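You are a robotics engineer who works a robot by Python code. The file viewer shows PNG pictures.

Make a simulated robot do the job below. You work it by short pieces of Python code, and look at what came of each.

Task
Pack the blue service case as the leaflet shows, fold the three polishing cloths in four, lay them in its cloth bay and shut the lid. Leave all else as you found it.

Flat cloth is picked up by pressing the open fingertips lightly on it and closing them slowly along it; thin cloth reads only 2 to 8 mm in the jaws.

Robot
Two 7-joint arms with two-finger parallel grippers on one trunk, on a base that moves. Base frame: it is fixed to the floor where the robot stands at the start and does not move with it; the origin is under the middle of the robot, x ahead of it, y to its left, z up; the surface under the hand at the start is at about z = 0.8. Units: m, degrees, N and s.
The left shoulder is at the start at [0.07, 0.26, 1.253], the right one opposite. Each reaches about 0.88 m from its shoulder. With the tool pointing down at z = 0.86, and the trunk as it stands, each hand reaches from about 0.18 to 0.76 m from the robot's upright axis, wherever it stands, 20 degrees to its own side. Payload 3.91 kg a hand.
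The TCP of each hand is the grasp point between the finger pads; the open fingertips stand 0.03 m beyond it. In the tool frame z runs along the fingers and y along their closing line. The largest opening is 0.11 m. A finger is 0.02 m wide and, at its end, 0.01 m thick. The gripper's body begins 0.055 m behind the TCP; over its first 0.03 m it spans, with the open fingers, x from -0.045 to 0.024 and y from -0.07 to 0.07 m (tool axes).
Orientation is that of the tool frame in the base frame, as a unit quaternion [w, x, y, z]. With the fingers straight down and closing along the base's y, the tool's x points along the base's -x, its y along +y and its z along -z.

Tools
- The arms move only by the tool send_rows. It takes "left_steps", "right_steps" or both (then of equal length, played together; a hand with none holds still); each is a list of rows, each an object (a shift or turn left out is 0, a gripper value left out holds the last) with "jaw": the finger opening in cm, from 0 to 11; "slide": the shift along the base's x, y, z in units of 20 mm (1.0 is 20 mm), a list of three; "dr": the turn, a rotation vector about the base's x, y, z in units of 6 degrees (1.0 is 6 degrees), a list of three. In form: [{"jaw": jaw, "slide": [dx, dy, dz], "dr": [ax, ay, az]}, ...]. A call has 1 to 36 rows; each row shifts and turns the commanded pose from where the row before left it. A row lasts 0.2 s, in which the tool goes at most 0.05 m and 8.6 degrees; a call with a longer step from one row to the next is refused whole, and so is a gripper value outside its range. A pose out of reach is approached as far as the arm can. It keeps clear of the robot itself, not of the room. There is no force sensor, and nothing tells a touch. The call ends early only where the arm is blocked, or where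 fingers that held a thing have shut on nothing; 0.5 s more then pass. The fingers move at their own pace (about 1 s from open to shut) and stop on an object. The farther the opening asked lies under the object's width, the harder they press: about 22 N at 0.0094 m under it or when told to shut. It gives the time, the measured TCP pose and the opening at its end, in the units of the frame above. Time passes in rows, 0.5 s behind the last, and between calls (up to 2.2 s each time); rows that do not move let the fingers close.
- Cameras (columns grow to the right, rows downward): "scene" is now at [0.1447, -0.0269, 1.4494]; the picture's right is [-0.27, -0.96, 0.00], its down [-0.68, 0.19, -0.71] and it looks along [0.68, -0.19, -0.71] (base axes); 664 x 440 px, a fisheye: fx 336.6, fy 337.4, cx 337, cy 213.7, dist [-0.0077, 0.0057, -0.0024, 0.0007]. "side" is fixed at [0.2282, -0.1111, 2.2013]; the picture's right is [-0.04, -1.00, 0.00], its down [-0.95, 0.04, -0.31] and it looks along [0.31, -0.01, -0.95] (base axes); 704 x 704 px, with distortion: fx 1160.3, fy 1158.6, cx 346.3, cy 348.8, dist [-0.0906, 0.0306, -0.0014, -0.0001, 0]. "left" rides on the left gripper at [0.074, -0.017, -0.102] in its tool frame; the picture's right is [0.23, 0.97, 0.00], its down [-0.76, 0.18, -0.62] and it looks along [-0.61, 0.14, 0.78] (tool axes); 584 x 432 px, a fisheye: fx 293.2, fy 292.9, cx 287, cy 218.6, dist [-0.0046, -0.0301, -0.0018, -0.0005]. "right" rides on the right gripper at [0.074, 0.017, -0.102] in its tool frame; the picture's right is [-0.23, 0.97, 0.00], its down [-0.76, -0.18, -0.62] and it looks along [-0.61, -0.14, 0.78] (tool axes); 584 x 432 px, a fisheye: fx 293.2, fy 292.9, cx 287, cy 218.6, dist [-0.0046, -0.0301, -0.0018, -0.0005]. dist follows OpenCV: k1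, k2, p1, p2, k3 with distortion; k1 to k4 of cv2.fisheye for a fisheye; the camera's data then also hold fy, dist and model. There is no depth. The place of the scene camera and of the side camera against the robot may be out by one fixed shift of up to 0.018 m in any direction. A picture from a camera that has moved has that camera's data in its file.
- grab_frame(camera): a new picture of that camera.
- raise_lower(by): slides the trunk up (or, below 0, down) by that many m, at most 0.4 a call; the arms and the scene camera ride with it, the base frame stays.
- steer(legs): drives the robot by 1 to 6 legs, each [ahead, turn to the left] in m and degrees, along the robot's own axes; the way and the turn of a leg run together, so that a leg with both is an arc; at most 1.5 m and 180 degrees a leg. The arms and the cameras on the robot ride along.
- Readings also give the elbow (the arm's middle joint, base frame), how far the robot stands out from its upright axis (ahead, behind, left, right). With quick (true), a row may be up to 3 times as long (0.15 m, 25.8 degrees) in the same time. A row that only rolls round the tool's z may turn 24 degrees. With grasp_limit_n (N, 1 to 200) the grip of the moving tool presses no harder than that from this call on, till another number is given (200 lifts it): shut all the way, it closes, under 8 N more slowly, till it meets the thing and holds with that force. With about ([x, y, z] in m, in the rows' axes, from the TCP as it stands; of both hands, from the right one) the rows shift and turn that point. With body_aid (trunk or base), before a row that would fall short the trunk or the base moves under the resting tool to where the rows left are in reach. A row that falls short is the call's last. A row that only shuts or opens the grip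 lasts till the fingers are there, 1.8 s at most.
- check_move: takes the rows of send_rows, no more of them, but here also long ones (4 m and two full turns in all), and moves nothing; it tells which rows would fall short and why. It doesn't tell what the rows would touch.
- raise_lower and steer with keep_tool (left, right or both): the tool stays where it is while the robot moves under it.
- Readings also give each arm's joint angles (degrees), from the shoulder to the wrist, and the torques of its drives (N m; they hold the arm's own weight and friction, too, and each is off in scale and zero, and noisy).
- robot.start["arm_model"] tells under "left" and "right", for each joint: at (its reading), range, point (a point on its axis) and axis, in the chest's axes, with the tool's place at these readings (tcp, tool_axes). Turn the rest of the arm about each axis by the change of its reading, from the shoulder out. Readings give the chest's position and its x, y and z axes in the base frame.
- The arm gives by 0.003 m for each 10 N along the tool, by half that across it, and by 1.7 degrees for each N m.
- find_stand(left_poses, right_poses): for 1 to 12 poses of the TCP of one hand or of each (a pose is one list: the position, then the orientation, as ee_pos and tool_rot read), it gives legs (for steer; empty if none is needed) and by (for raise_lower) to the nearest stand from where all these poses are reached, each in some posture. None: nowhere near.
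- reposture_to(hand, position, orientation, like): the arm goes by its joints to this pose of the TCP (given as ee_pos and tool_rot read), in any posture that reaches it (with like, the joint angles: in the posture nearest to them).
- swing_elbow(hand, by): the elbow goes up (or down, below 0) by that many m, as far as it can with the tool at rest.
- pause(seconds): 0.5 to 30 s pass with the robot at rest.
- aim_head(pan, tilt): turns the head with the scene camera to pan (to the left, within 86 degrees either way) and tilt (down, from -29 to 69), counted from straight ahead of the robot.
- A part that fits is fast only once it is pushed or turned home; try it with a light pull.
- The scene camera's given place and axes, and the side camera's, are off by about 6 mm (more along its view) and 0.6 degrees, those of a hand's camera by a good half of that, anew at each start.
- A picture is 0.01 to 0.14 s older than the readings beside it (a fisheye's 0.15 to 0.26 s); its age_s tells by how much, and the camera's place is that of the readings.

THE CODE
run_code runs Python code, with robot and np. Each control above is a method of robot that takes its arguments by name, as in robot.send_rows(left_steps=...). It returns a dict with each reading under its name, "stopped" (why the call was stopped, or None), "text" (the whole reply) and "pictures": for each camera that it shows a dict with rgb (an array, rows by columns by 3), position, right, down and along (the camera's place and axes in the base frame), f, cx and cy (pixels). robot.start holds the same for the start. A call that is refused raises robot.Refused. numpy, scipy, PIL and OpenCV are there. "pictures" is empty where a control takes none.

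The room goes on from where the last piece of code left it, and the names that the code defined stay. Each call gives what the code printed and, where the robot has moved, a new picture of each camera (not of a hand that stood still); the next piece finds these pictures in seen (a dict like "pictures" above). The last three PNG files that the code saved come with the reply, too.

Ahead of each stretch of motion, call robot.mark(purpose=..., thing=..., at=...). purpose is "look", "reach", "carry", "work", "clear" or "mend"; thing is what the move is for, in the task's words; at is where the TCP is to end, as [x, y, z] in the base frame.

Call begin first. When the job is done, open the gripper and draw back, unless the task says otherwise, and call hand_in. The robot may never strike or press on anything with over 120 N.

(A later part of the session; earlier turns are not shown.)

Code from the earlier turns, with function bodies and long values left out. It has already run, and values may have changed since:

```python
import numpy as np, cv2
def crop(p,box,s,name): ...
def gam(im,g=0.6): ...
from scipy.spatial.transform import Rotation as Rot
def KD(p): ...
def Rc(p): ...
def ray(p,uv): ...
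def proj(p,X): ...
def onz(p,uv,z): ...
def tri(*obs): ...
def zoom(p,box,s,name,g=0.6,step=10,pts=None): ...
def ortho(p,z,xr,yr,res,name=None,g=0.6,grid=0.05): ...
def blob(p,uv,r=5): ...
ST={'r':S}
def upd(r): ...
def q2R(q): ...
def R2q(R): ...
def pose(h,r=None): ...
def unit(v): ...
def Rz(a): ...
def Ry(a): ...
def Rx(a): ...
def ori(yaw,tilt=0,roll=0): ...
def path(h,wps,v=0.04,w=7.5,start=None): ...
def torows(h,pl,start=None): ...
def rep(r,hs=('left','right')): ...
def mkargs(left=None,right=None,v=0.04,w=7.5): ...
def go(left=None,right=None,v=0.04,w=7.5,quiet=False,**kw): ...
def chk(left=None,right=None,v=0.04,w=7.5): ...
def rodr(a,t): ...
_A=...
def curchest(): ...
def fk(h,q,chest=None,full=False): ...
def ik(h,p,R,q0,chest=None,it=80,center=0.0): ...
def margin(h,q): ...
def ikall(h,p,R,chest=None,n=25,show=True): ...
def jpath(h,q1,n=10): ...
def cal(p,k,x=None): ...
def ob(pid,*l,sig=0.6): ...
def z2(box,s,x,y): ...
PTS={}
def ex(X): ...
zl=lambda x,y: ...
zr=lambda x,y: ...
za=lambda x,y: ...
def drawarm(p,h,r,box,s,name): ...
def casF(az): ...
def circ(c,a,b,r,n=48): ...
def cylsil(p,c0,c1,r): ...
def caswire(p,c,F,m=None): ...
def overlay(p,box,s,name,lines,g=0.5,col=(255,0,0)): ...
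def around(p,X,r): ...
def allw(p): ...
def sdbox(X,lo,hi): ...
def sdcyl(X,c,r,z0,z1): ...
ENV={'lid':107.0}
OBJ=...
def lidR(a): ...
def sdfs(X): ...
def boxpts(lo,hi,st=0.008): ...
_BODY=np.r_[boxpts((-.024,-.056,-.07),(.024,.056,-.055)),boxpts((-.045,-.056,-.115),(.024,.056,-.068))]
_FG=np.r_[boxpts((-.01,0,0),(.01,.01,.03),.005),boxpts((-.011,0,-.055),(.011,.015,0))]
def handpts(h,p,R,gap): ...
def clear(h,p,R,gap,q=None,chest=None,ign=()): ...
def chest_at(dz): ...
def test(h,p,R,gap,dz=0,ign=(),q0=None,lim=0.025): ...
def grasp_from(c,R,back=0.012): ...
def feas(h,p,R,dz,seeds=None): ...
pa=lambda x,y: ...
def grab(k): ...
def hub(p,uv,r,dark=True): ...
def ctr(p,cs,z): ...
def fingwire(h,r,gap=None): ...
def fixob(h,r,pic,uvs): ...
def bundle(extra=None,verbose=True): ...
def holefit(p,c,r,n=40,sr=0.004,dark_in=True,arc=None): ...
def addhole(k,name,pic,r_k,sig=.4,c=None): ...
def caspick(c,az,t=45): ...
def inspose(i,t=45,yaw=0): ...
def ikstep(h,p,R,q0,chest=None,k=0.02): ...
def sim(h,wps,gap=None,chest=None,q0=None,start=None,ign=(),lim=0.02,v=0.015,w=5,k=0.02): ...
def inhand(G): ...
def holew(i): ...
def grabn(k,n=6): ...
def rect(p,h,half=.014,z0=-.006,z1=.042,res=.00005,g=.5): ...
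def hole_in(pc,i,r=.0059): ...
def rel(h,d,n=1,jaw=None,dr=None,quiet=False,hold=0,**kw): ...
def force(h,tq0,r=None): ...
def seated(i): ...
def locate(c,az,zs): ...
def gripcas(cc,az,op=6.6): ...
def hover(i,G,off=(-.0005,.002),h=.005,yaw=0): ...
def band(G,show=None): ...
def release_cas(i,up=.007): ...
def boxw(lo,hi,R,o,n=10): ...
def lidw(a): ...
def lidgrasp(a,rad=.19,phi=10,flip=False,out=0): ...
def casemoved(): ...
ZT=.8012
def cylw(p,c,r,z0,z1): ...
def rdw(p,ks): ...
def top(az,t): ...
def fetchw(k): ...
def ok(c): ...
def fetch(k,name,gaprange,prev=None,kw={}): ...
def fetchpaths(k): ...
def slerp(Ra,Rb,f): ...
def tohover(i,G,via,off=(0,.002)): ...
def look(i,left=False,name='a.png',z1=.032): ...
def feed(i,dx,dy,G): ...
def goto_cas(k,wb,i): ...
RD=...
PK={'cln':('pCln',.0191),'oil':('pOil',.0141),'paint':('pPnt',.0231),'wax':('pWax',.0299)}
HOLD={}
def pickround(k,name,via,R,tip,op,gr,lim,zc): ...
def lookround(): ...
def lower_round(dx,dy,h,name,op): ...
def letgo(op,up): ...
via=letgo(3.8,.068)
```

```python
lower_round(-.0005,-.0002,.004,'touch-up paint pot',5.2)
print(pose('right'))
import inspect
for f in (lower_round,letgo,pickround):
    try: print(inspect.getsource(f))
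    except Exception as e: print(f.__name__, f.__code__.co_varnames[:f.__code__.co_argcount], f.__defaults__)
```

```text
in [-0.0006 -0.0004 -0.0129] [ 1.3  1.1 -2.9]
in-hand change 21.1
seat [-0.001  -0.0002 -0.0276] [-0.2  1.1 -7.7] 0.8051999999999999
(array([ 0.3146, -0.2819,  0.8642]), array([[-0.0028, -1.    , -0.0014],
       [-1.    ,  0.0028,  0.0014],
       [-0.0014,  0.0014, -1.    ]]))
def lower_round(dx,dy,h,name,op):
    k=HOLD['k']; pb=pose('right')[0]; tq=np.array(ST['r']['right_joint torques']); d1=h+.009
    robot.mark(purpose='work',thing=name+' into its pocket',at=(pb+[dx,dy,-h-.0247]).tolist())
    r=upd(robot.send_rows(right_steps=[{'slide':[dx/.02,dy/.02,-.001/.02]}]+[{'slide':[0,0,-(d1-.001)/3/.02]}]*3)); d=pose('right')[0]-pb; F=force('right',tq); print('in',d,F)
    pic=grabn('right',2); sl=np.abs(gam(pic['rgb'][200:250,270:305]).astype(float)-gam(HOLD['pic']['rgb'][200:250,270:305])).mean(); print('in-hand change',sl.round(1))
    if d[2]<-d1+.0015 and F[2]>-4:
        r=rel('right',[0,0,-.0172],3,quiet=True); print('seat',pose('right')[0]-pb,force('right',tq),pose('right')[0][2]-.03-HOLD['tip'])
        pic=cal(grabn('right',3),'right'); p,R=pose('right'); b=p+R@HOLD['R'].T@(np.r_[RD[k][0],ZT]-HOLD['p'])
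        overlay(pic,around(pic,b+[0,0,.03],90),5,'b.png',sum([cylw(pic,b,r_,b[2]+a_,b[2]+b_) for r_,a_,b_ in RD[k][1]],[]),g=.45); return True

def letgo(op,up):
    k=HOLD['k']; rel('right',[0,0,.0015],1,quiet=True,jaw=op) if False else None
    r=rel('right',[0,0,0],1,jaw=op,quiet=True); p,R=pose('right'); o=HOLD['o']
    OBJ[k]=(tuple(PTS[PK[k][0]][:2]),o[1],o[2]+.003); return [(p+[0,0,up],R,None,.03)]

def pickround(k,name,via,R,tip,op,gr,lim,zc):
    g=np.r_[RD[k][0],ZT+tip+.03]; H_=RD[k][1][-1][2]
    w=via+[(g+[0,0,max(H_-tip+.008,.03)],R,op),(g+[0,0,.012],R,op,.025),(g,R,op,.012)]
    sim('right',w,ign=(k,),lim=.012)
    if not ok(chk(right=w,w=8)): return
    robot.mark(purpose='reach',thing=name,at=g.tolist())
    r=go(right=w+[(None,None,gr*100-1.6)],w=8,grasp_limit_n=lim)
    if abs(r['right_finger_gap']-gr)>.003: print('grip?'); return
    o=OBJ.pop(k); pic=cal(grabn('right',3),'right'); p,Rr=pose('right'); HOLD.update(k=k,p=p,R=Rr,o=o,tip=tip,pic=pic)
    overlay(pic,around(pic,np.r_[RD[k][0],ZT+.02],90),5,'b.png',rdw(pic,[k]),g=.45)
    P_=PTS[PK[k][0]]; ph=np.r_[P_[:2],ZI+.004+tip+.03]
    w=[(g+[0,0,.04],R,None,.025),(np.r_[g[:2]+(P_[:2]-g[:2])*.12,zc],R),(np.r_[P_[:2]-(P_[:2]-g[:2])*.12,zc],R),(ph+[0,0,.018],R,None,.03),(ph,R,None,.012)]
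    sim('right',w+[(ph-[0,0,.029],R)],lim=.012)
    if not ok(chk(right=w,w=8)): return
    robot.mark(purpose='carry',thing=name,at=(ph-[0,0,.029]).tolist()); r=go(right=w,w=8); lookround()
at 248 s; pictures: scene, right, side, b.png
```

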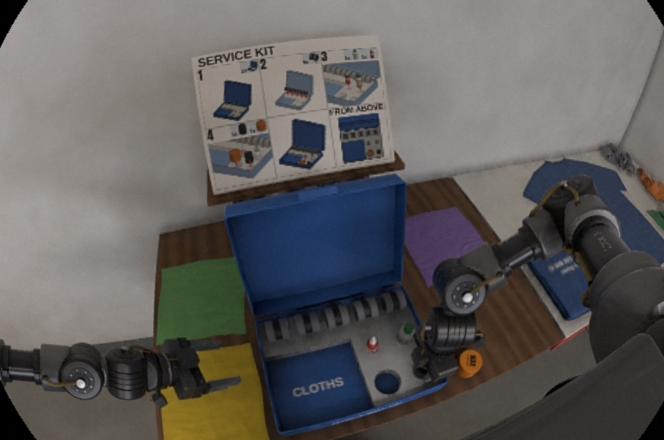

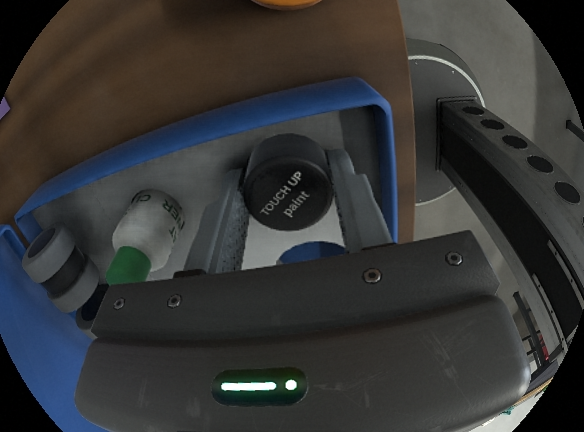

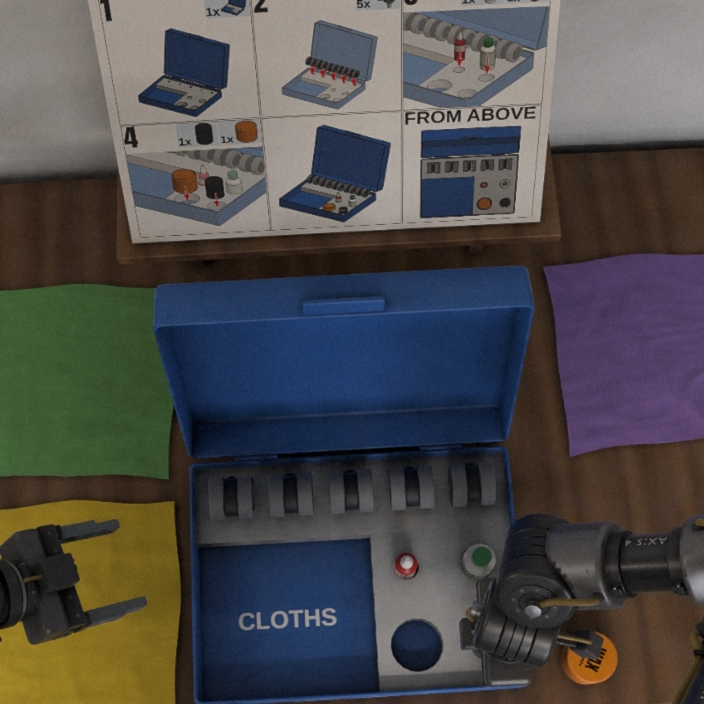

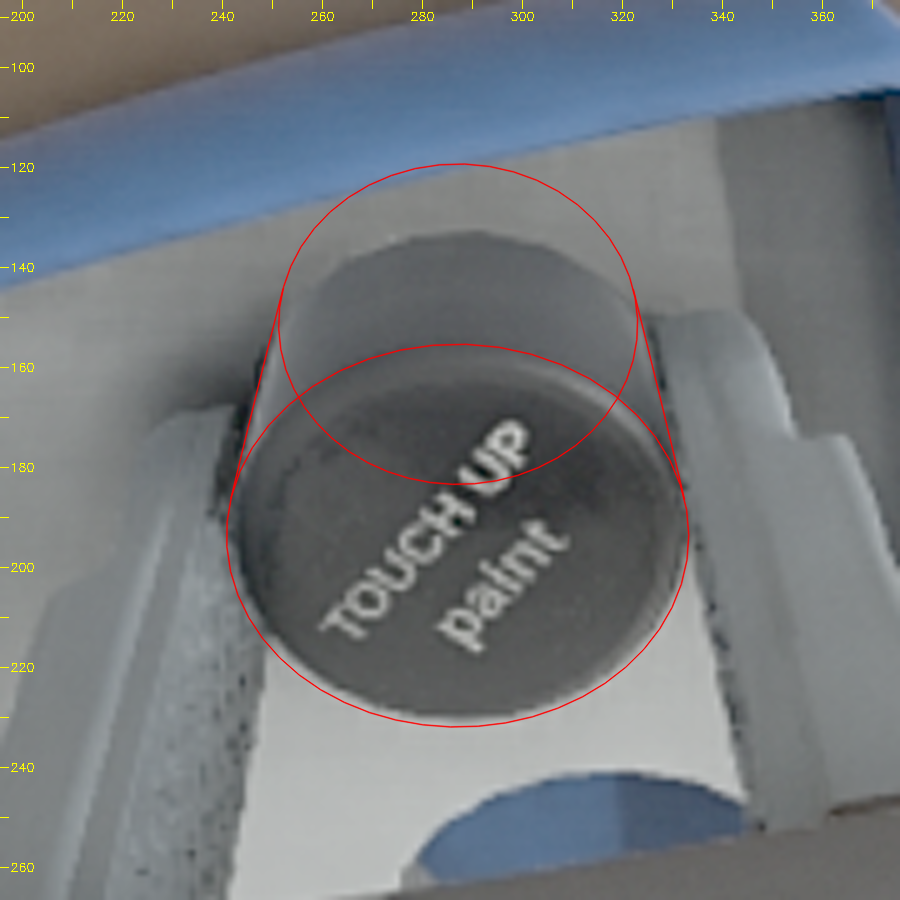

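```python
p,R=pose('right')
robot.mark(purpose='clear',thing='touch-up paint pot',at=(p+[0,0,.06]).tolist())
via=letgo(5.2,.06)
pickround('wax','wax tin',via,ori(135),.029,7.8,.0569,14,.932)
```

```text
right n 14 ikerr 0.0000 margin 15 qend [  59.   63. -111.  117.  -48.  -33.   -2.] | fing-paint 11mm@0
10 every row is in reach
right [ 0.2897 -0.3951  0.8597] z [-0.003 -0.003 -1.   ] y [-0.704 -0.71   0.004] gap 0.0569 q [66.0, 61.5, -121.8, 116.8, -44.1, -31.7, -0.1] elbow [0.249, -0.58, 1.275]
t 252.0 chest [0.0001, -0.0001, 1.3721]
right n 22 ikerr 0.0000 margin 12 qend [  65.   28. -117.  117.  -64.  -36.   41.] | fing-insert 3mm@21, fing-rim 10mm@20
11 every row is in reach
right [ 0.314  -0.1969  0.8922] z [-0.001 -0.002 -1.   ] y [-0.709 -0.705  0.002] gap 0.0569 q [70.4, 26.6, -118.7, 122.2, -66.2, -34.3, 48.0] elbow [0.395, -0.405, 1.241]
t 254.8 chest [0.0003, -0.0, 1.3729]
base-pocket (told) [0.4 0.3 5.1]
px per mm 8.771929824561404
at 255 s; pictures: scene, right, side, b.png, a.png
```

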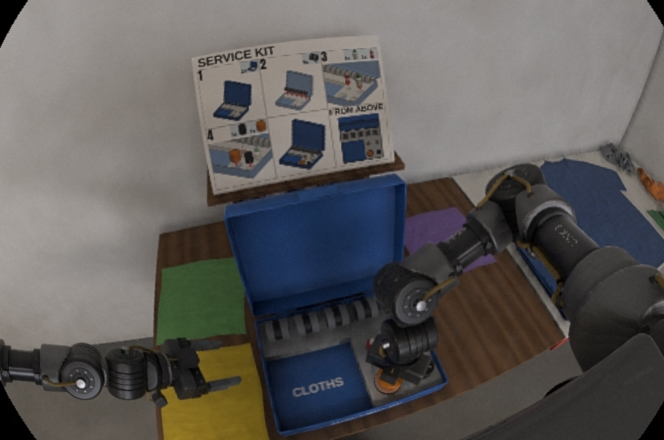

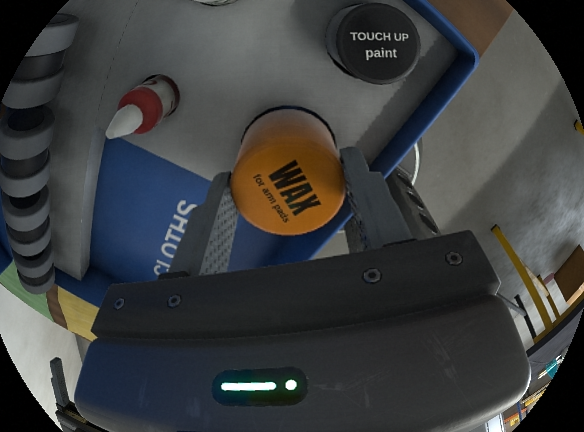

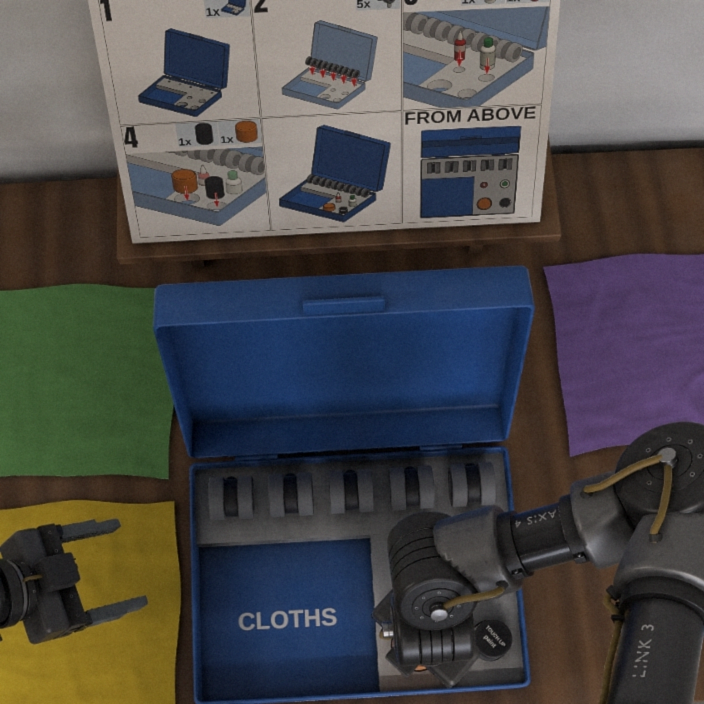

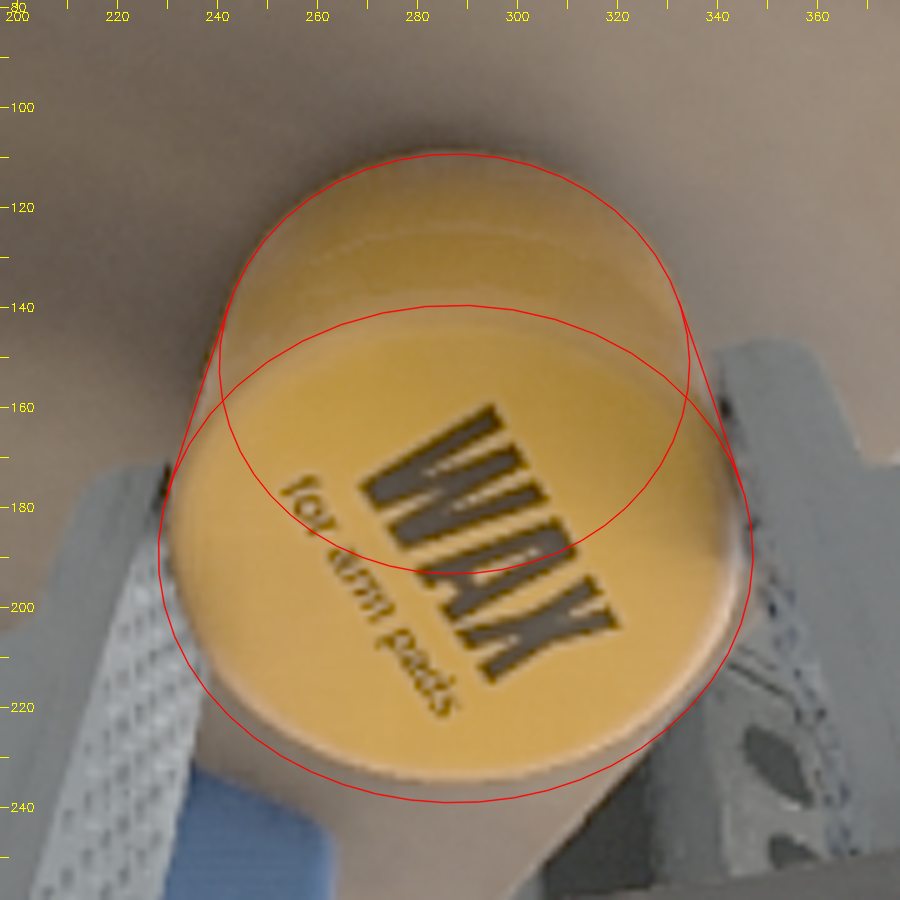

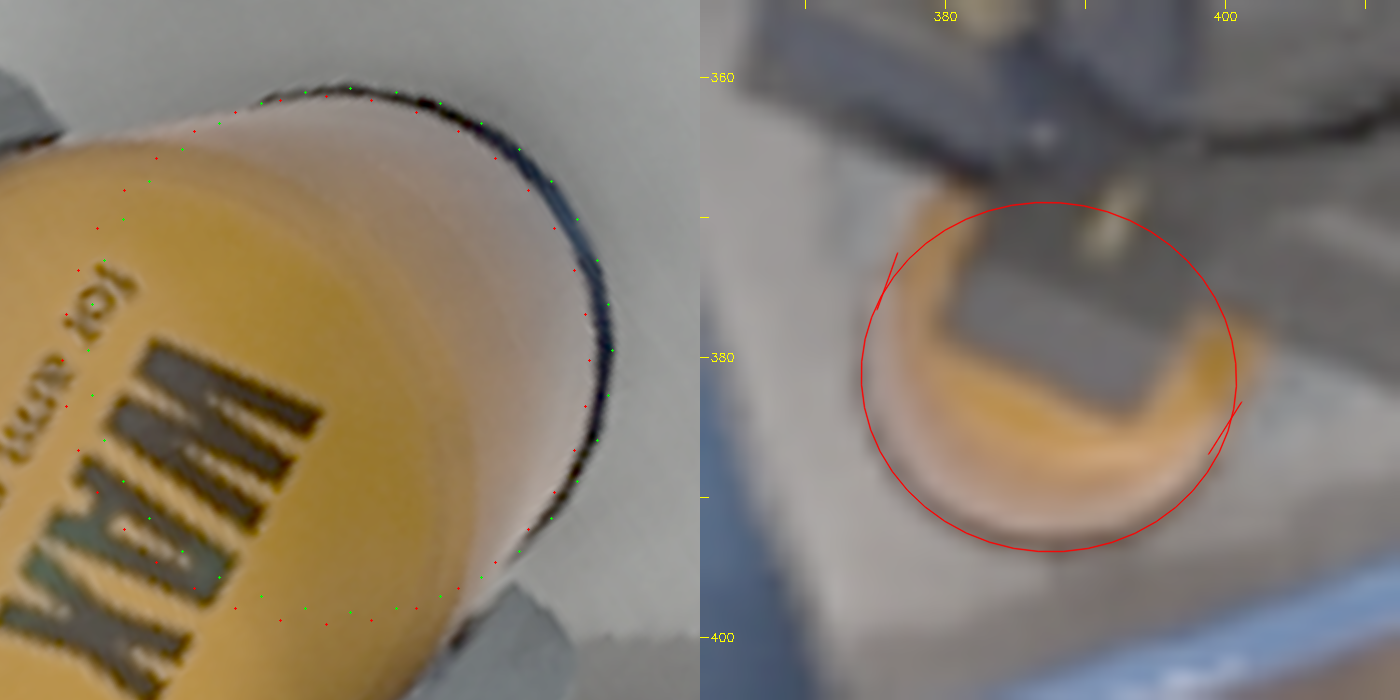

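```python
lower_round(-.0004,-.0002,.0045,'wax tin',6.4)
print(pose('right'))
```

```text
in [-0.0002 -0.0004 -0.0139] [ 0.4 -0.4 -4.6]
in-hand change 19.1
(array([ 0.3138, -0.1973,  0.8783]), array([[ 0.7049, -0.7093, -0.0008],
       [-0.7093, -0.7049, -0.0018],
       [ 0.0008,  0.0018, -1.    ]]))
at 256 s; pictures: scene, right, side
```

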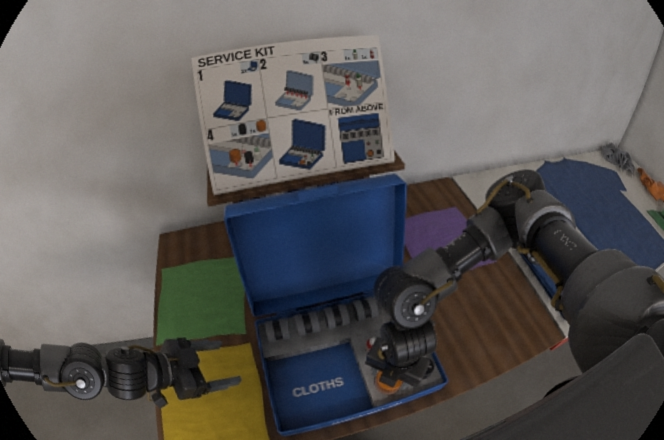

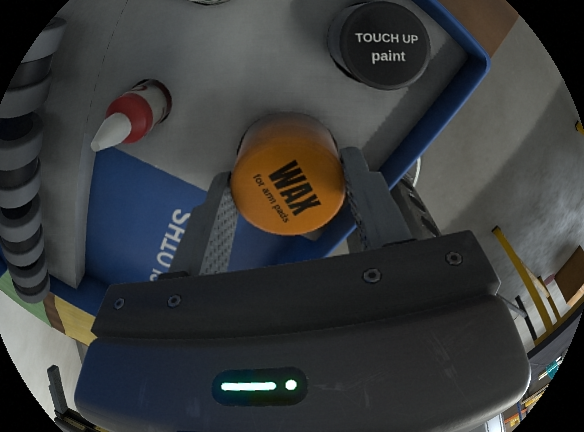

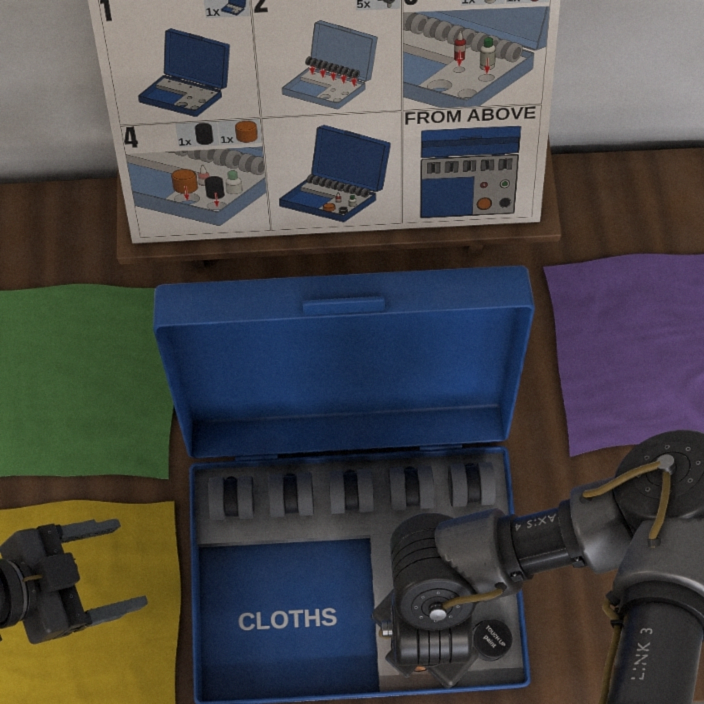

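```python
pb=pose('right')[0]; tq=np.array(ST['r']['right_joint torques'])
r=rel('right',[0,0,-.0162],3,quiet=True); print('seat',pose('right')[0]-pb,force('right',tq),pose('right')[0][2]-.03-HOLD['tip'])
pic=cal(grabn('right',3),'right'); p,R=pose('right'); k='wax'; b=p+R@HOLD['R'].T@(np.r_[RD[k][0],ZT]-HOLD['p'])
overlay(pic,around(pic,b+[0,0,.03],90),5,'b.png',sum([cylw(pic,b,r_,b[2]+a_,b[2]+b_) for r_,a_,b_ in RD[k][1]],[]),g=.45)
```

```text
seat [-0.0001  0.0003 -0.0148] [-1.8  0.4  0. ] 0.8045
at 257 s; pictures: scene, right, side, b.png
```

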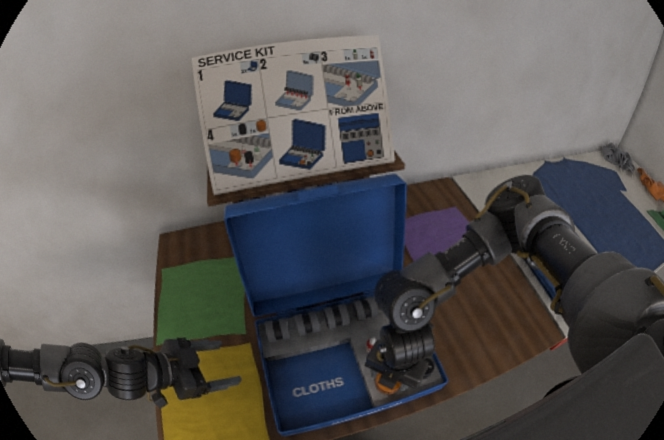

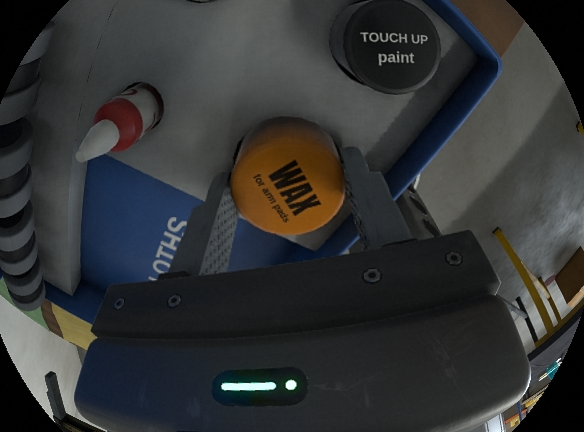

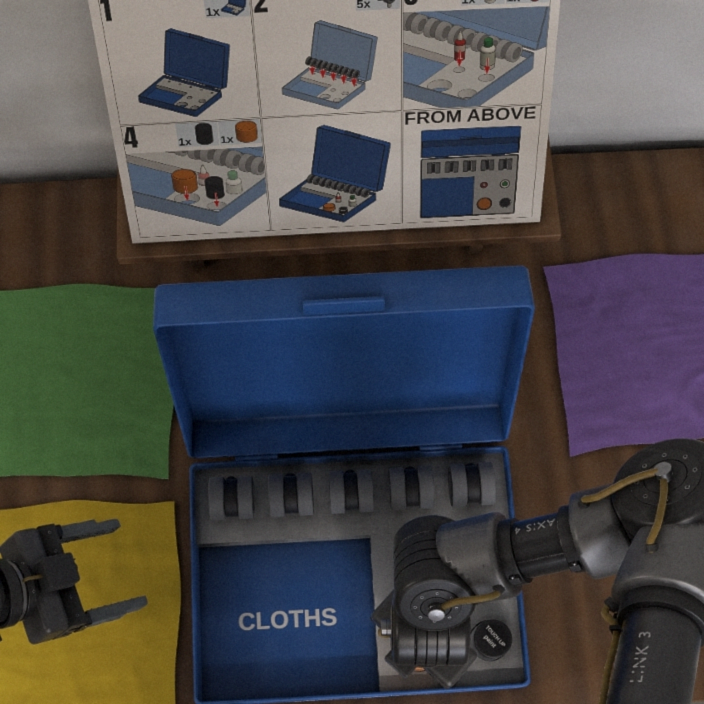

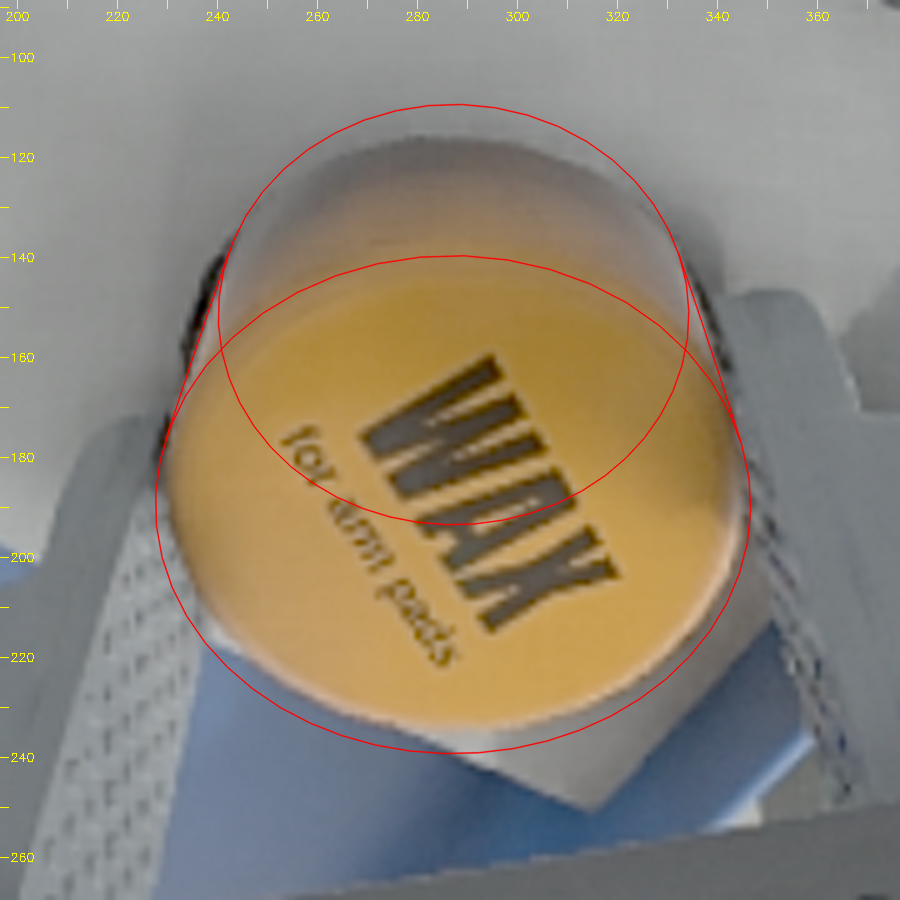

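```python
ps=cal(grabn('scene',4),'scene'); pd=cal(grabn('side',4),'side'); pl=cal(grabn('left',4),'left')
ortho(ps,ZT+.002,(.2,.85),(.0,.42),.0006,'a.png',g=.7)
ortho(pd,ZT+.002,(.2,.85),(.0,.42),.0006,'b.png',g=.7)
from PIL import Image
Image.fromarray(pl['rgb']).resize((1168,864)).save('c.png')
```

```text
at 257 s; pictures: a.png, b.png, c.png
```

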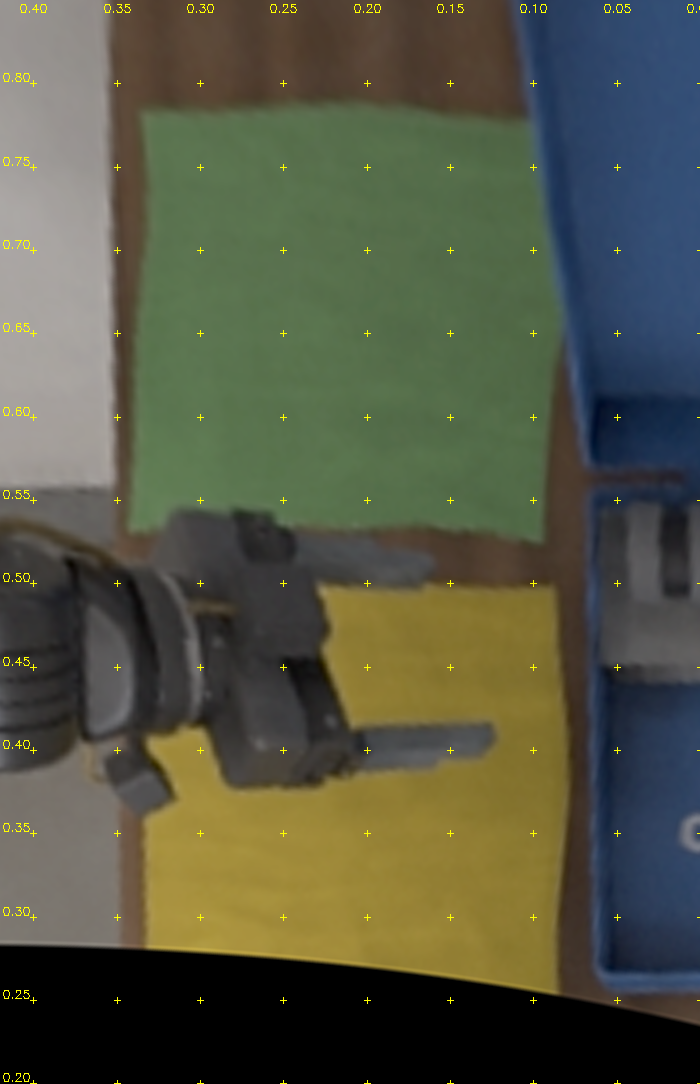

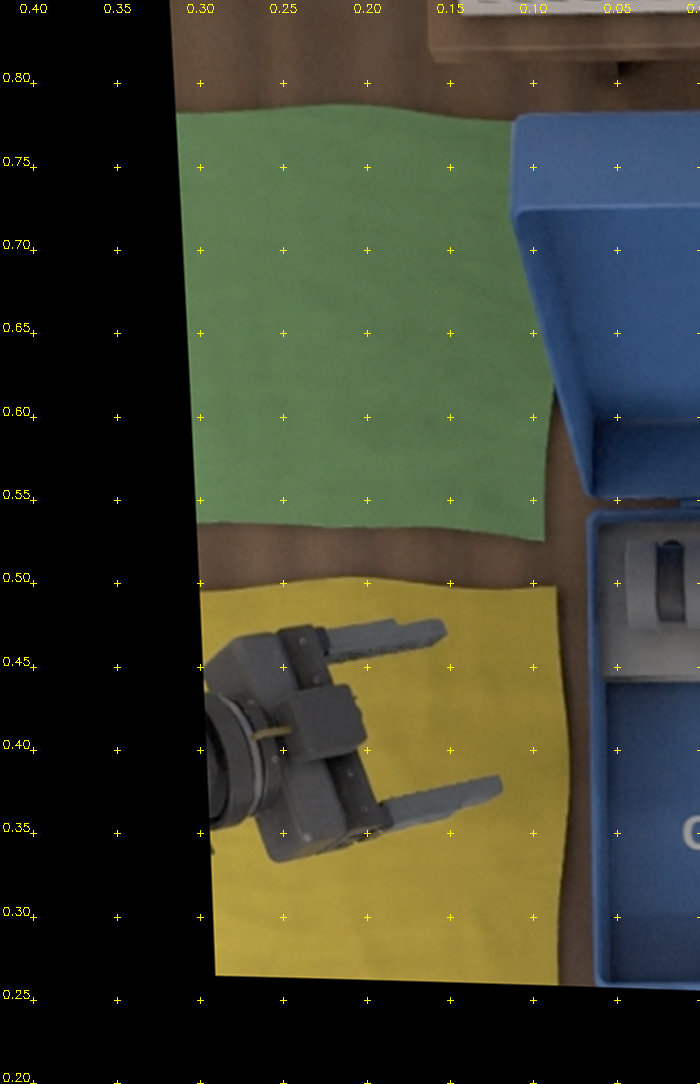

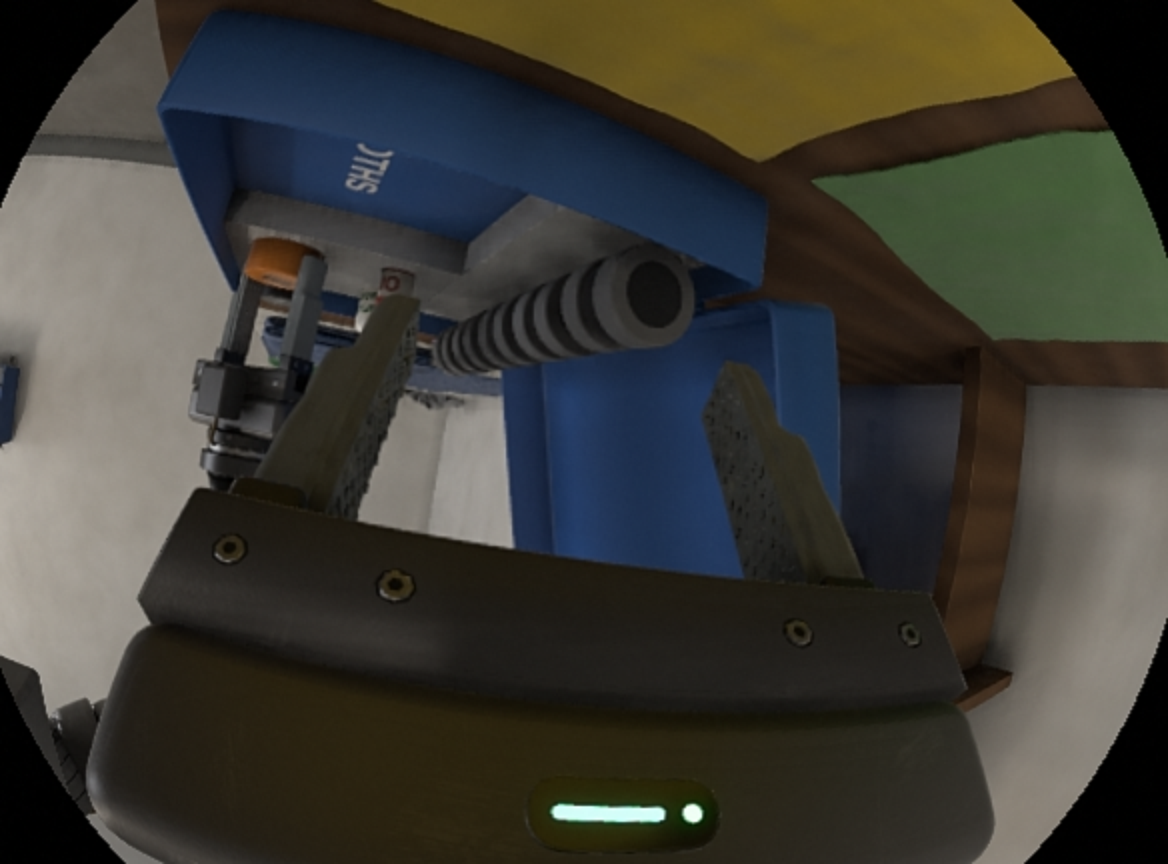

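```python
print(OBJ,ENV)
for h in ('left','right'):
    p,R,pts,ax=fk(h,ST['r'][h+'_joint angles'],None,True); print(h,p.round(3)); print(pts.round(3)); print(_A[h][5].T)
p0=robot.start['pictures']; print(p0.keys())
ortho(cal(p0['left'],'left'),ZT+.002,(.2,.6),(.0,.42),.0006,'a.png',g=.7)
```

```text
{'c0': ((np.float64(0.49041743970359164), np.float64(0.011717923140486603)), 0.03, 0.887), 'c1': ((np.float64(0.49152910715332887), np.float64(-0.05833612746096122)), 0.03, 0.887), 'c2': ((np.float64(0.49276969340764276), np.float64(-0.12829856978980747)), 0.03, 0.887), 'c3': ((np.float64(0.4939213414119036), np.float64(-0.19814052648484498)), 0.03, 0.887), 'c4': ((np.float64(0.495009105406926), np.float64(-0.268086051484969)), 0.03, 0.887), 'cln': ((np.float64(0.4050756263770506), np.float64(-0.27230854388287606)), 0.0183, 0.888), 'oil': ((np.float64(0.40372551033832516), np.float64(-0.1896515007296744)), 0.0132, 0.888), 'paint': ((np.float64(0.3150707223438484), np.float64(-0.2810576065432731)), 0.0222, 0.851)} {'lid': 106}
left [0.4   0.141 0.94 ]
[[0.07  0.188 1.373]
 [0.07  0.26  1.373]
 [0.137 0.346 1.34 ]
 [0.305 0.528 1.242]
 [0.344 0.344 1.103]
 [0.351 0.278 1.063]
 [0.365 0.238 1.028]]
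[[ -66.  -23. -147.    2.  -84. -115. -172.]
 [ 170.  147.  147.  144.   84.  115.  172.]]
right [ 0.314 -0.197  0.864]
[[ 0.07  -0.188  1.373]
 [ 0.07  -0.26   1.373]
 [ 0.163 -0.311  1.333]
 [ 0.385 -0.407  1.221]
 [ 0.359 -0.199  1.116]
 [ 0.314 -0.197  1.054]
 [ 0.314 -0.197  0.999]]
[[ -66.  -23. -147.    2.  -84. -115. -172.]
 [ 170.  147.  147.  144.   84.  115.  172.]]
dict_keys(['scene', 'right', 'left', 'side'])
at 257 s; pictures: a.png
```

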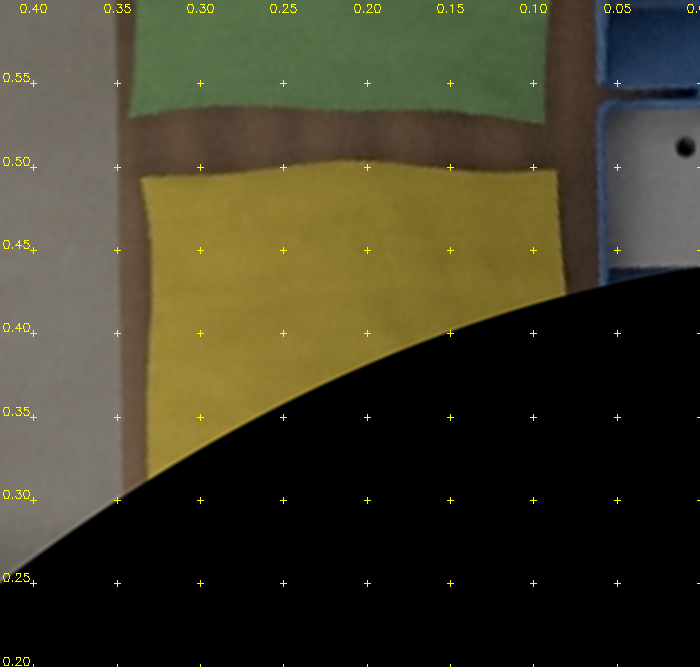

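```python
def path2(wps,v=.04,w=7.5,start=None):
    "wps: list of (L,Rt[,v]) ; L/Rt = None or (pos,R[,jaw]); both hands time-synchronised"
    cur=start or {h:pose(h) for h in ('left','right')}; cur=dict(cur); out={'left':[],'right':[]}
    for wp in wps:
        vv=wp[2] if len(wp)>2 else v; n=1; tg={}
        for h,x in zip(('left','right'),wp[:2]):
            p,R=cur[h]; x=x or (None,None)
            p1=np.array(x[0],float) if x[0] is not None else p; R1=x[1] if x[1] is not None else R
            rv=Rot.from_matrix(R1@R.T).as_rotvec(); tg[h]=(p,R,p1,R1,rv,x[2] if len(x)>2 else None)
            n=max(n,int(np.ceil(max(np.linalg.norm(p1-p)/vv,np.degrees(np.linalg.norm(rv))/w)-1e-6)))
        for h,(p,R,p1,R1,rv,j) in tg.items():
            for i in range(1,n+1): out[h].append((p+(p1-p)*i/n,Rot.from_rotvec(rv*i/n).as_matrix()@R,j))
            cur[h]=(p1,R1)
    return out
def args2(wps,v=.04,w=7.5,start=None):
    pl=path2(wps,v,w,start); return {h+'_steps':torows(h,pl[h],start[h] if start else None) for h in pl},len(pl['left'])
def go2(wps,v=.04,w=7.5,start=None,quiet=False,**kw):
    a,n=args2(wps,v,w,start)
    for i in range(0,n,36):
        r=upd(robot.send_rows(**{k:x[i:i+36] for k,x in a.items()},**kw))
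        if r['stopped']: break
    if not quiet or r['stopped']: rep(r,['left','right'])
    return r
def chk2(wps,v=.04,w=7.5):
    a,n=args2(wps,v,w)
    if n>36: a,n=args2([x[:2] for x in wps],v*3,w*3)
    r=robot.check_move(**a); print(n,r['text']); return r
def armsph(h,p,R,gap,q,chest):
    parts=handpts(h,p,R,gap); pts=fk(h,q,chest,True)[2]
    parts['j5']=(pts[4:5],.068); parts['fore']=(np.linspace(pts[4],pts[3],6)[1:],np.array([.055,.05,.05,.06,.07])); parts['upper']=(np.linspace(pts[3],pts[1],6),.07)
    return parts
def armarm(A,B):
    best=(9,None)
    for a,(X,ra) in A.items():
        for b,(Y,rb) in B.items():
            d=(np.linalg.norm(X[:,None]-Y[None],axis=2)-np.reshape(ra,(-1,1))-np.reshape(rb,(1,-1))).min()
            if d<best[0]: best=(d,(a,b))
    return best
def sim2(wps,chest=None,q0=None,start=None,gaps=None,lim=.015,v=.02,w=6,ign=(),k=.02):
    pl=path2([x[:2] for x in wps],v,w,start); H=('left','right')
    q={h:np.array(q0[h] if q0 else ST['r'][h+'_joint angles'],float) for h in H}; g={h:(gaps[h] if gaps else ST['r'][h+'_finger_gap']) for h in H}
    worst={h:{} for h in H}; mm={h:(999,0) for h in H}; me={h:0 for h in H}; aa=(9,None,0); n=len(pl['left'])
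    for i in range(n):
        S={}
        for h in H:
            p,R,j=pl[h][i]
            if j is not None: g[h]=j/100
            q[h],e=ikstep(h,p,R,q[h],chest,k); mm[h]=min(mm[h],(margin(h,q[h]),i)); me[h]=max(me[h],e)
            for kk,d in clear(h,p,R,g[h],q[h],chest,ign).items():
                if d<worst[h].get(kk,(9,))[0]: worst[h][kk]=(d,i)
            S[h]=armsph(h,p,R,g[h],q[h],chest)
        d,w_=armarm(S['left'],S['right'])
        if d<aa[0]: aa=(d,w_,i)
    for h in H: print(h,'n',n,'ikerr %.4f'%me[h],'margin %.0f@%d'%mm[h],'qend',q[h].round(0),'|',', '.join('%s-%s %.0f@%d'%(kk[0],kk[1],d*1000,i) for kk,(d,i) in sorted(worst[h].items(),key=lambda x:x[1][0]) if d<lim))
    print('  arm-arm %.0f mm %s @%d'%(aa[0]*1000,aa[1],aa[2]))
    return dict(q0=q,start={h:pl[h][-1][:2] for h in H},gaps=g)
OBJ['wax']=(tuple(PTS['pWax'][:2]),.029,.851)
print(_BODY.min(0),_BODY.max(0),len(_BODY),_FG.min(0),_FG.max(0))
A=np.array; Z0=ZT+.03
pr,Rr=pose('right'); pl_,Rl_=pose('left')
for dz in (0,-.06):
  for yr,yl in ((180,-180),(0,-180),(0,0),(180,0)):
    print('--- dz',dz,yr,yl)
    N=A([.277,.209,Z0]); F=A([.474,.210,Z0])
    w=[(None,(pr+[0,0,.07],Rr,6.4)),((F+[-.02,0,.11],ori((yl-70)/2,20),5),((pr+N)/2+[0,0,.09],ori((135+yr)/2),5)),((F+[0,0,.05],ori(yl)),(N+[0,0,.05],ori(yr))),((F,None),(N,None)),((F+[0,.02,.14],None,0),(N+[0,.02,.14],None,0)),((F+[0,-.11,0],None),(N+[0,-.11,0],None))]
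    sim2(w,chest=chest_at(dz),ign=('wax',))
```

```text
[-0.045 -0.056 -0.115] [ 0.024  0.056 -0.055] 780 [-0.011  0.    -0.055] [0.011 0.015 0.03 ]
--- dz 0 180 -180
left n 47 ikerr 0.0000 margin 16@36 qend [  67.    9. -112.   76.  -60.  -16.  -23.] | fing-table 0@28, body-c0 2@46
right n 47 ikerr 0.0428 margin 0@20 qend [   7.   -9.  -66.   86.   21.  -98. -135.] | fing-table 0@28, fing-rim 8@0
  arm-arm 23 mm ('wrist', 'j5') @26
--- dz 0 0 -180
left n 49 ikerr 0.0000 margin 15@38 qend [  67.    9. -112.   76.  -60.  -16.  -24.] | fing-table 0@30, body-c0 2@48
right n 49 ikerr 0.0429 margin 0@22 qend [  7.  -9. -66.  86.  20. -98.  46.] | fing-table 0@30, fing-rim 8@0
  arm-arm 25 mm ('wrist', 'j5') @27
--- dz 0 0 0
left n 49 ikerr 0.0000 margin 7@38 qend [  63.   11. -102.   74.  -66.  -21.  151.] | fing-table 0@30, body-c0 2@48
right n 49 ikerr 0.0429 margin 0@22 qend [  7.  -9. -66.  86.  20. -98.  46.] | fing-table 0@30, fing-rim 8@0
  arm-arm 25 mm ('wrist', 'j5') @26
--- dz 0 180 0
left n 47 ikerr 0.0000 margin 7@36 qend [  63.   11. -102.   74.  -66.  -21.  151.] | fing-table 0@28, body-c0 2@46
right n 47 ikerr 0.0428 margin 0@20 qend [   7.   -9.  -66.   86.   21.  -98. -135.] | fing-table 0@28, fing-rim 8@0
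  arm-arm -3 mm ('cam', 'cam') @25
--- dz -0.06 180 -180
left n 47 ikerr 0.0000 margin 14@36 qend [  76.   11. -114.   86.  -62.  -12.  -14.] | fing-table 0@28, body-c0 2@46
right n 47 ikerr 0.0757 margin 0@19 qend [  65.  -20. -112.   89.  -77.  -24.   20.] | fing-table 0@28, fing-rim 8@0
  arm-arm 27 mm ('wrist', 'j5') @28
--- dz -0.06 0 -180
left n 49 ikerr 0.0000 margin 14@38 qend [  76.   11. -114.   86.  -62.  -12.  -14.] | fing-table 0@30, body-c0 2@48
right n 49 ikerr 0.1116 margin 0@20 qend [ 47. -14. -90.  75. -84. -40. 172.] | fing-table 0@30, fing-rim 8@0
  arm-arm -25 mm ('wrist', 'j5') @42
--- dz -0.06 0 0
left n 49 ikerr 0.0000 margin 5@42 qend [  72.   12. -106.   85.  -69.  -16.  162.] | fing-table 0@30, body-c0 2@48
right n 49 ikerr 0.1116 margin 0@20 qend [ 47. -14. -90.  75. -84. -40. 172.] | fing-table 0@30, fing-rim 8@0
  arm-arm -25 mm ('wrist', 'j5') @42
--- dz -0.06 180 0
left n 47 ikerr 0.0000 margin 5@40 qend [  72.   12. -106.   85.  -69.  -16.  162.] | fing-table 0@28, body-c0 2@46
right n 47 ikerr 0.0757 margin 0@19 qend [  65.  -20. -112.   89.  -77.  -24.   20.] | fing-table 0@28, fing-rim 8@0
  arm-arm -3 mm ('cam', 'cam') @25
at 257 s; pictures: none, as the robot has not moved
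```

```python
def CH(x,y,hd,z): return (A([x,y,z]),Rz(hd))
def ride(ch,st=None,c0=None):
    "poses of both hands after the robot has gone to chest pose ch with the arms riding along"
    c,C=c0 or curchest(); st=st or {h:pose(h) for h in ('left','right')}
    return {h:(ch[0]+ch[1]@C.T@(p-c),ch[1]@C.T@R) for h,(p,R) in st.items()}
s0=sim2([(None,(pr+[0,0,.085],Rr,6.4))],ign=('wax',))
for hd in (15,22,29):
  for cz in (1.373,1.31):
    ch=CH(0,0,hd,cz); st=ride(CH(0,0,hd,1.373),s0['start']); 
    N=A([.277,.209,Z0]); F=A([.474,.210,Z0]); print('=== hd',hd,'cz',cz)
    yl,yr=0,180
    w=[((N+[0,0,.05],ori(yl),5),(F+[0,0,.05],ori(yr),5)),((N,None),(F,None)),((N+[0,-.10,.13],None,0),(F+[0,-.10,.13],None,0)),((N+[0,.02,0],None),(F+[0,.02,0],None))]
    s1=sim2(w,chest=ch,q0=s0['q0'],start=st)
    C=A([.375,.168,Z0]); a=A([0,.0425,0])
    w=[((N+[0,.02,.04],None,5),(F+[0,.02,.04],None,5)),((C+a+[0,0,.04],ori(-90,15)),(C-a+[0,0,.04],ori(90,15))),((C+a,None),(C-a,None)),((C+a+[0,0,.19],None,0),(C-a+[0,0,.19],None,0))]
    s2=sim2(w,chest=ch,**s1)
```

```text
left n 5 ikerr 0.0000 margin 27@0 qend [  60.   50. -113.  117.   -3.  -15.   55.] | 
right n 5 ikerr 0.0000 margin 12@4 qend [  78.   26. -117.  132.  -72.  -30.   59.] | fing-rim 8@0
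  arm-arm 226 mm ('fing', 'body') @0
=== hd 15 cz 1.373
left n 39 ikerr 0.0591 margin 0@23 qend [  56.   22. -106.  106.  -70.  -38.  156.] | fing-table 0@20
right n 39 ikerr 0.0010 margin 0@18 qend [ 45. -23. -38.  23. -36. -68. -89.] | fing-table 0@20
  arm-arm 4 mm ('j5', 'wrist') @29
left n 30 ikerr 0.0000 margin 6@1 qend [ 82.  27. -99. 116. -67.  -8.  71.] | fing-table -2@19
right n 30 ikerr 0.0218 margin 0@25 qend [   8.  -15.  -32.  114.    3. -115.  -44.] | fing-table -2@19
  arm-arm 17 mm ('body', 'body') @13
=== hd 15 cz 1.31
left n 39 ikerr 0.0844 margin 0@14 qend [  62.   22. -104.  117.  -80.  -34.  170.] | fing-table 0@20
right n 39 ikerr 0.0001 margin 0@38 qend [ 57. -23. -55.  22. -69. -53. -51.] | fing-table 0@20
  arm-arm -12 mm ('j5', 'j5') @29
left n 30 ikerr 0.0135 margin 0@0 qend [  92.   27. -100.  121.  -67.   -0.   78.] | fing-table -2@19
right n 30 ikerr 0.0641 margin 0@2 qend [   9.  -15.  -34.  118.    4. -115.  -43.] | fing-table -2@19
  arm-arm 17 mm ('body', 'body') @13
=== hd 22 cz 1.373
left n 37 ikerr 0.0419 margin 0@22 qend [  60.   15. -109.  101.  -68.  -34.  152.] | fing-table 0@18
right n 37 ikerr 0.0001 margin 3@36 qend [  65.  -20. -118.   30.  -60.    4.  -12.] | fing-table 0@18
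  arm-arm 15 mm ('j5', 'j5') @27
left n 30 ikerr 0.0000 margin 10@1 qend [  83.   18. -100.  108.  -66.   -4.   66.] | fing-table -2@19
right n 30 ikerr 0.0000 margin 6@0 qend [ 78.  12. -96. 118. -76. -23. 124.] | fing-table -2@19
  arm-arm 17 mm ('body', 'body') @13
=== hd 22 cz 1.31
left n 37 ikerr 0.0655 margin 0@14 qend [  67.   15. -108.  112.  -76.  -30.  165.] | fing-table 0@18
right n 37 ikerr 0.0000 margin 7@0 qend [  75.  -14. -118.   51.  -62.    3.    2.] | fing-table 0@18
  arm-arm -3 mm ('j5', 'j5') @27
left n 30 ikerr 0.0001 margin 0@1 qend [  92.   18. -100.  113.  -66.    3.   73.] | fing-table -2@19
right n 30 ikerr 0.0000 margin 10@0 qend [ 91.  11. -99. 124. -71. -14. 133.] | fing-table -2@19
  arm-arm 17 mm ('body', 'body') @13
=== hd 29 cz 1.373
left n 35 ikerr 0.0234 margin 0@22 qend [  62.    7. -113.   95.  -66.  -30.  148.] | fing-table 0@16
right n 35 ikerr 0.0000 margin 13@0 qend [  67.   -6. -114.   50.  -59.   -4.   -1.] | fing-table 0@16
  arm-arm 31 mm ('j5', 'j5') @25
left n 30 ikerr 0.0000 margin 12@1 qend [  84.    9. -101.  101.  -66.   -1.   61.] | fing-table -2@19
right n 30 ikerr 0.0000 margin 8@28 qend [ 79.  19. -98. 125. -75. -26. 132.] | fing-table -2@19
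  arm-arm 17 mm ('body', 'body') @13
=== hd 29 cz 1.31
left n 35 ikerr 0.0455 margin 0@19 qend [  70.    7. -112.  106.  -72.  -26.  159.] | fing-table 0@16
right n 35 ikerr 0.0000 margin 7@0 qend [  77.   -3. -116.   65.  -61.   -2.    9.] | fing-table 0@16
  arm-arm 14 mm ('j5', 'j5') @25
left n 30 ikerr 0.0000 margin 6@1 qend [  93.   10. -101.  106.  -66.    6.   67.] | fing-table -2@19
right n 30 ikerr 0.0000 margin 12@26 qend [  93.   18. -101.  131.  -71.  -17.  140.] | fing-table -2@19
  arm-arm 17 mm ('body', 'body') @13
at 257 s; pictures: none, as the robot has not moved
```

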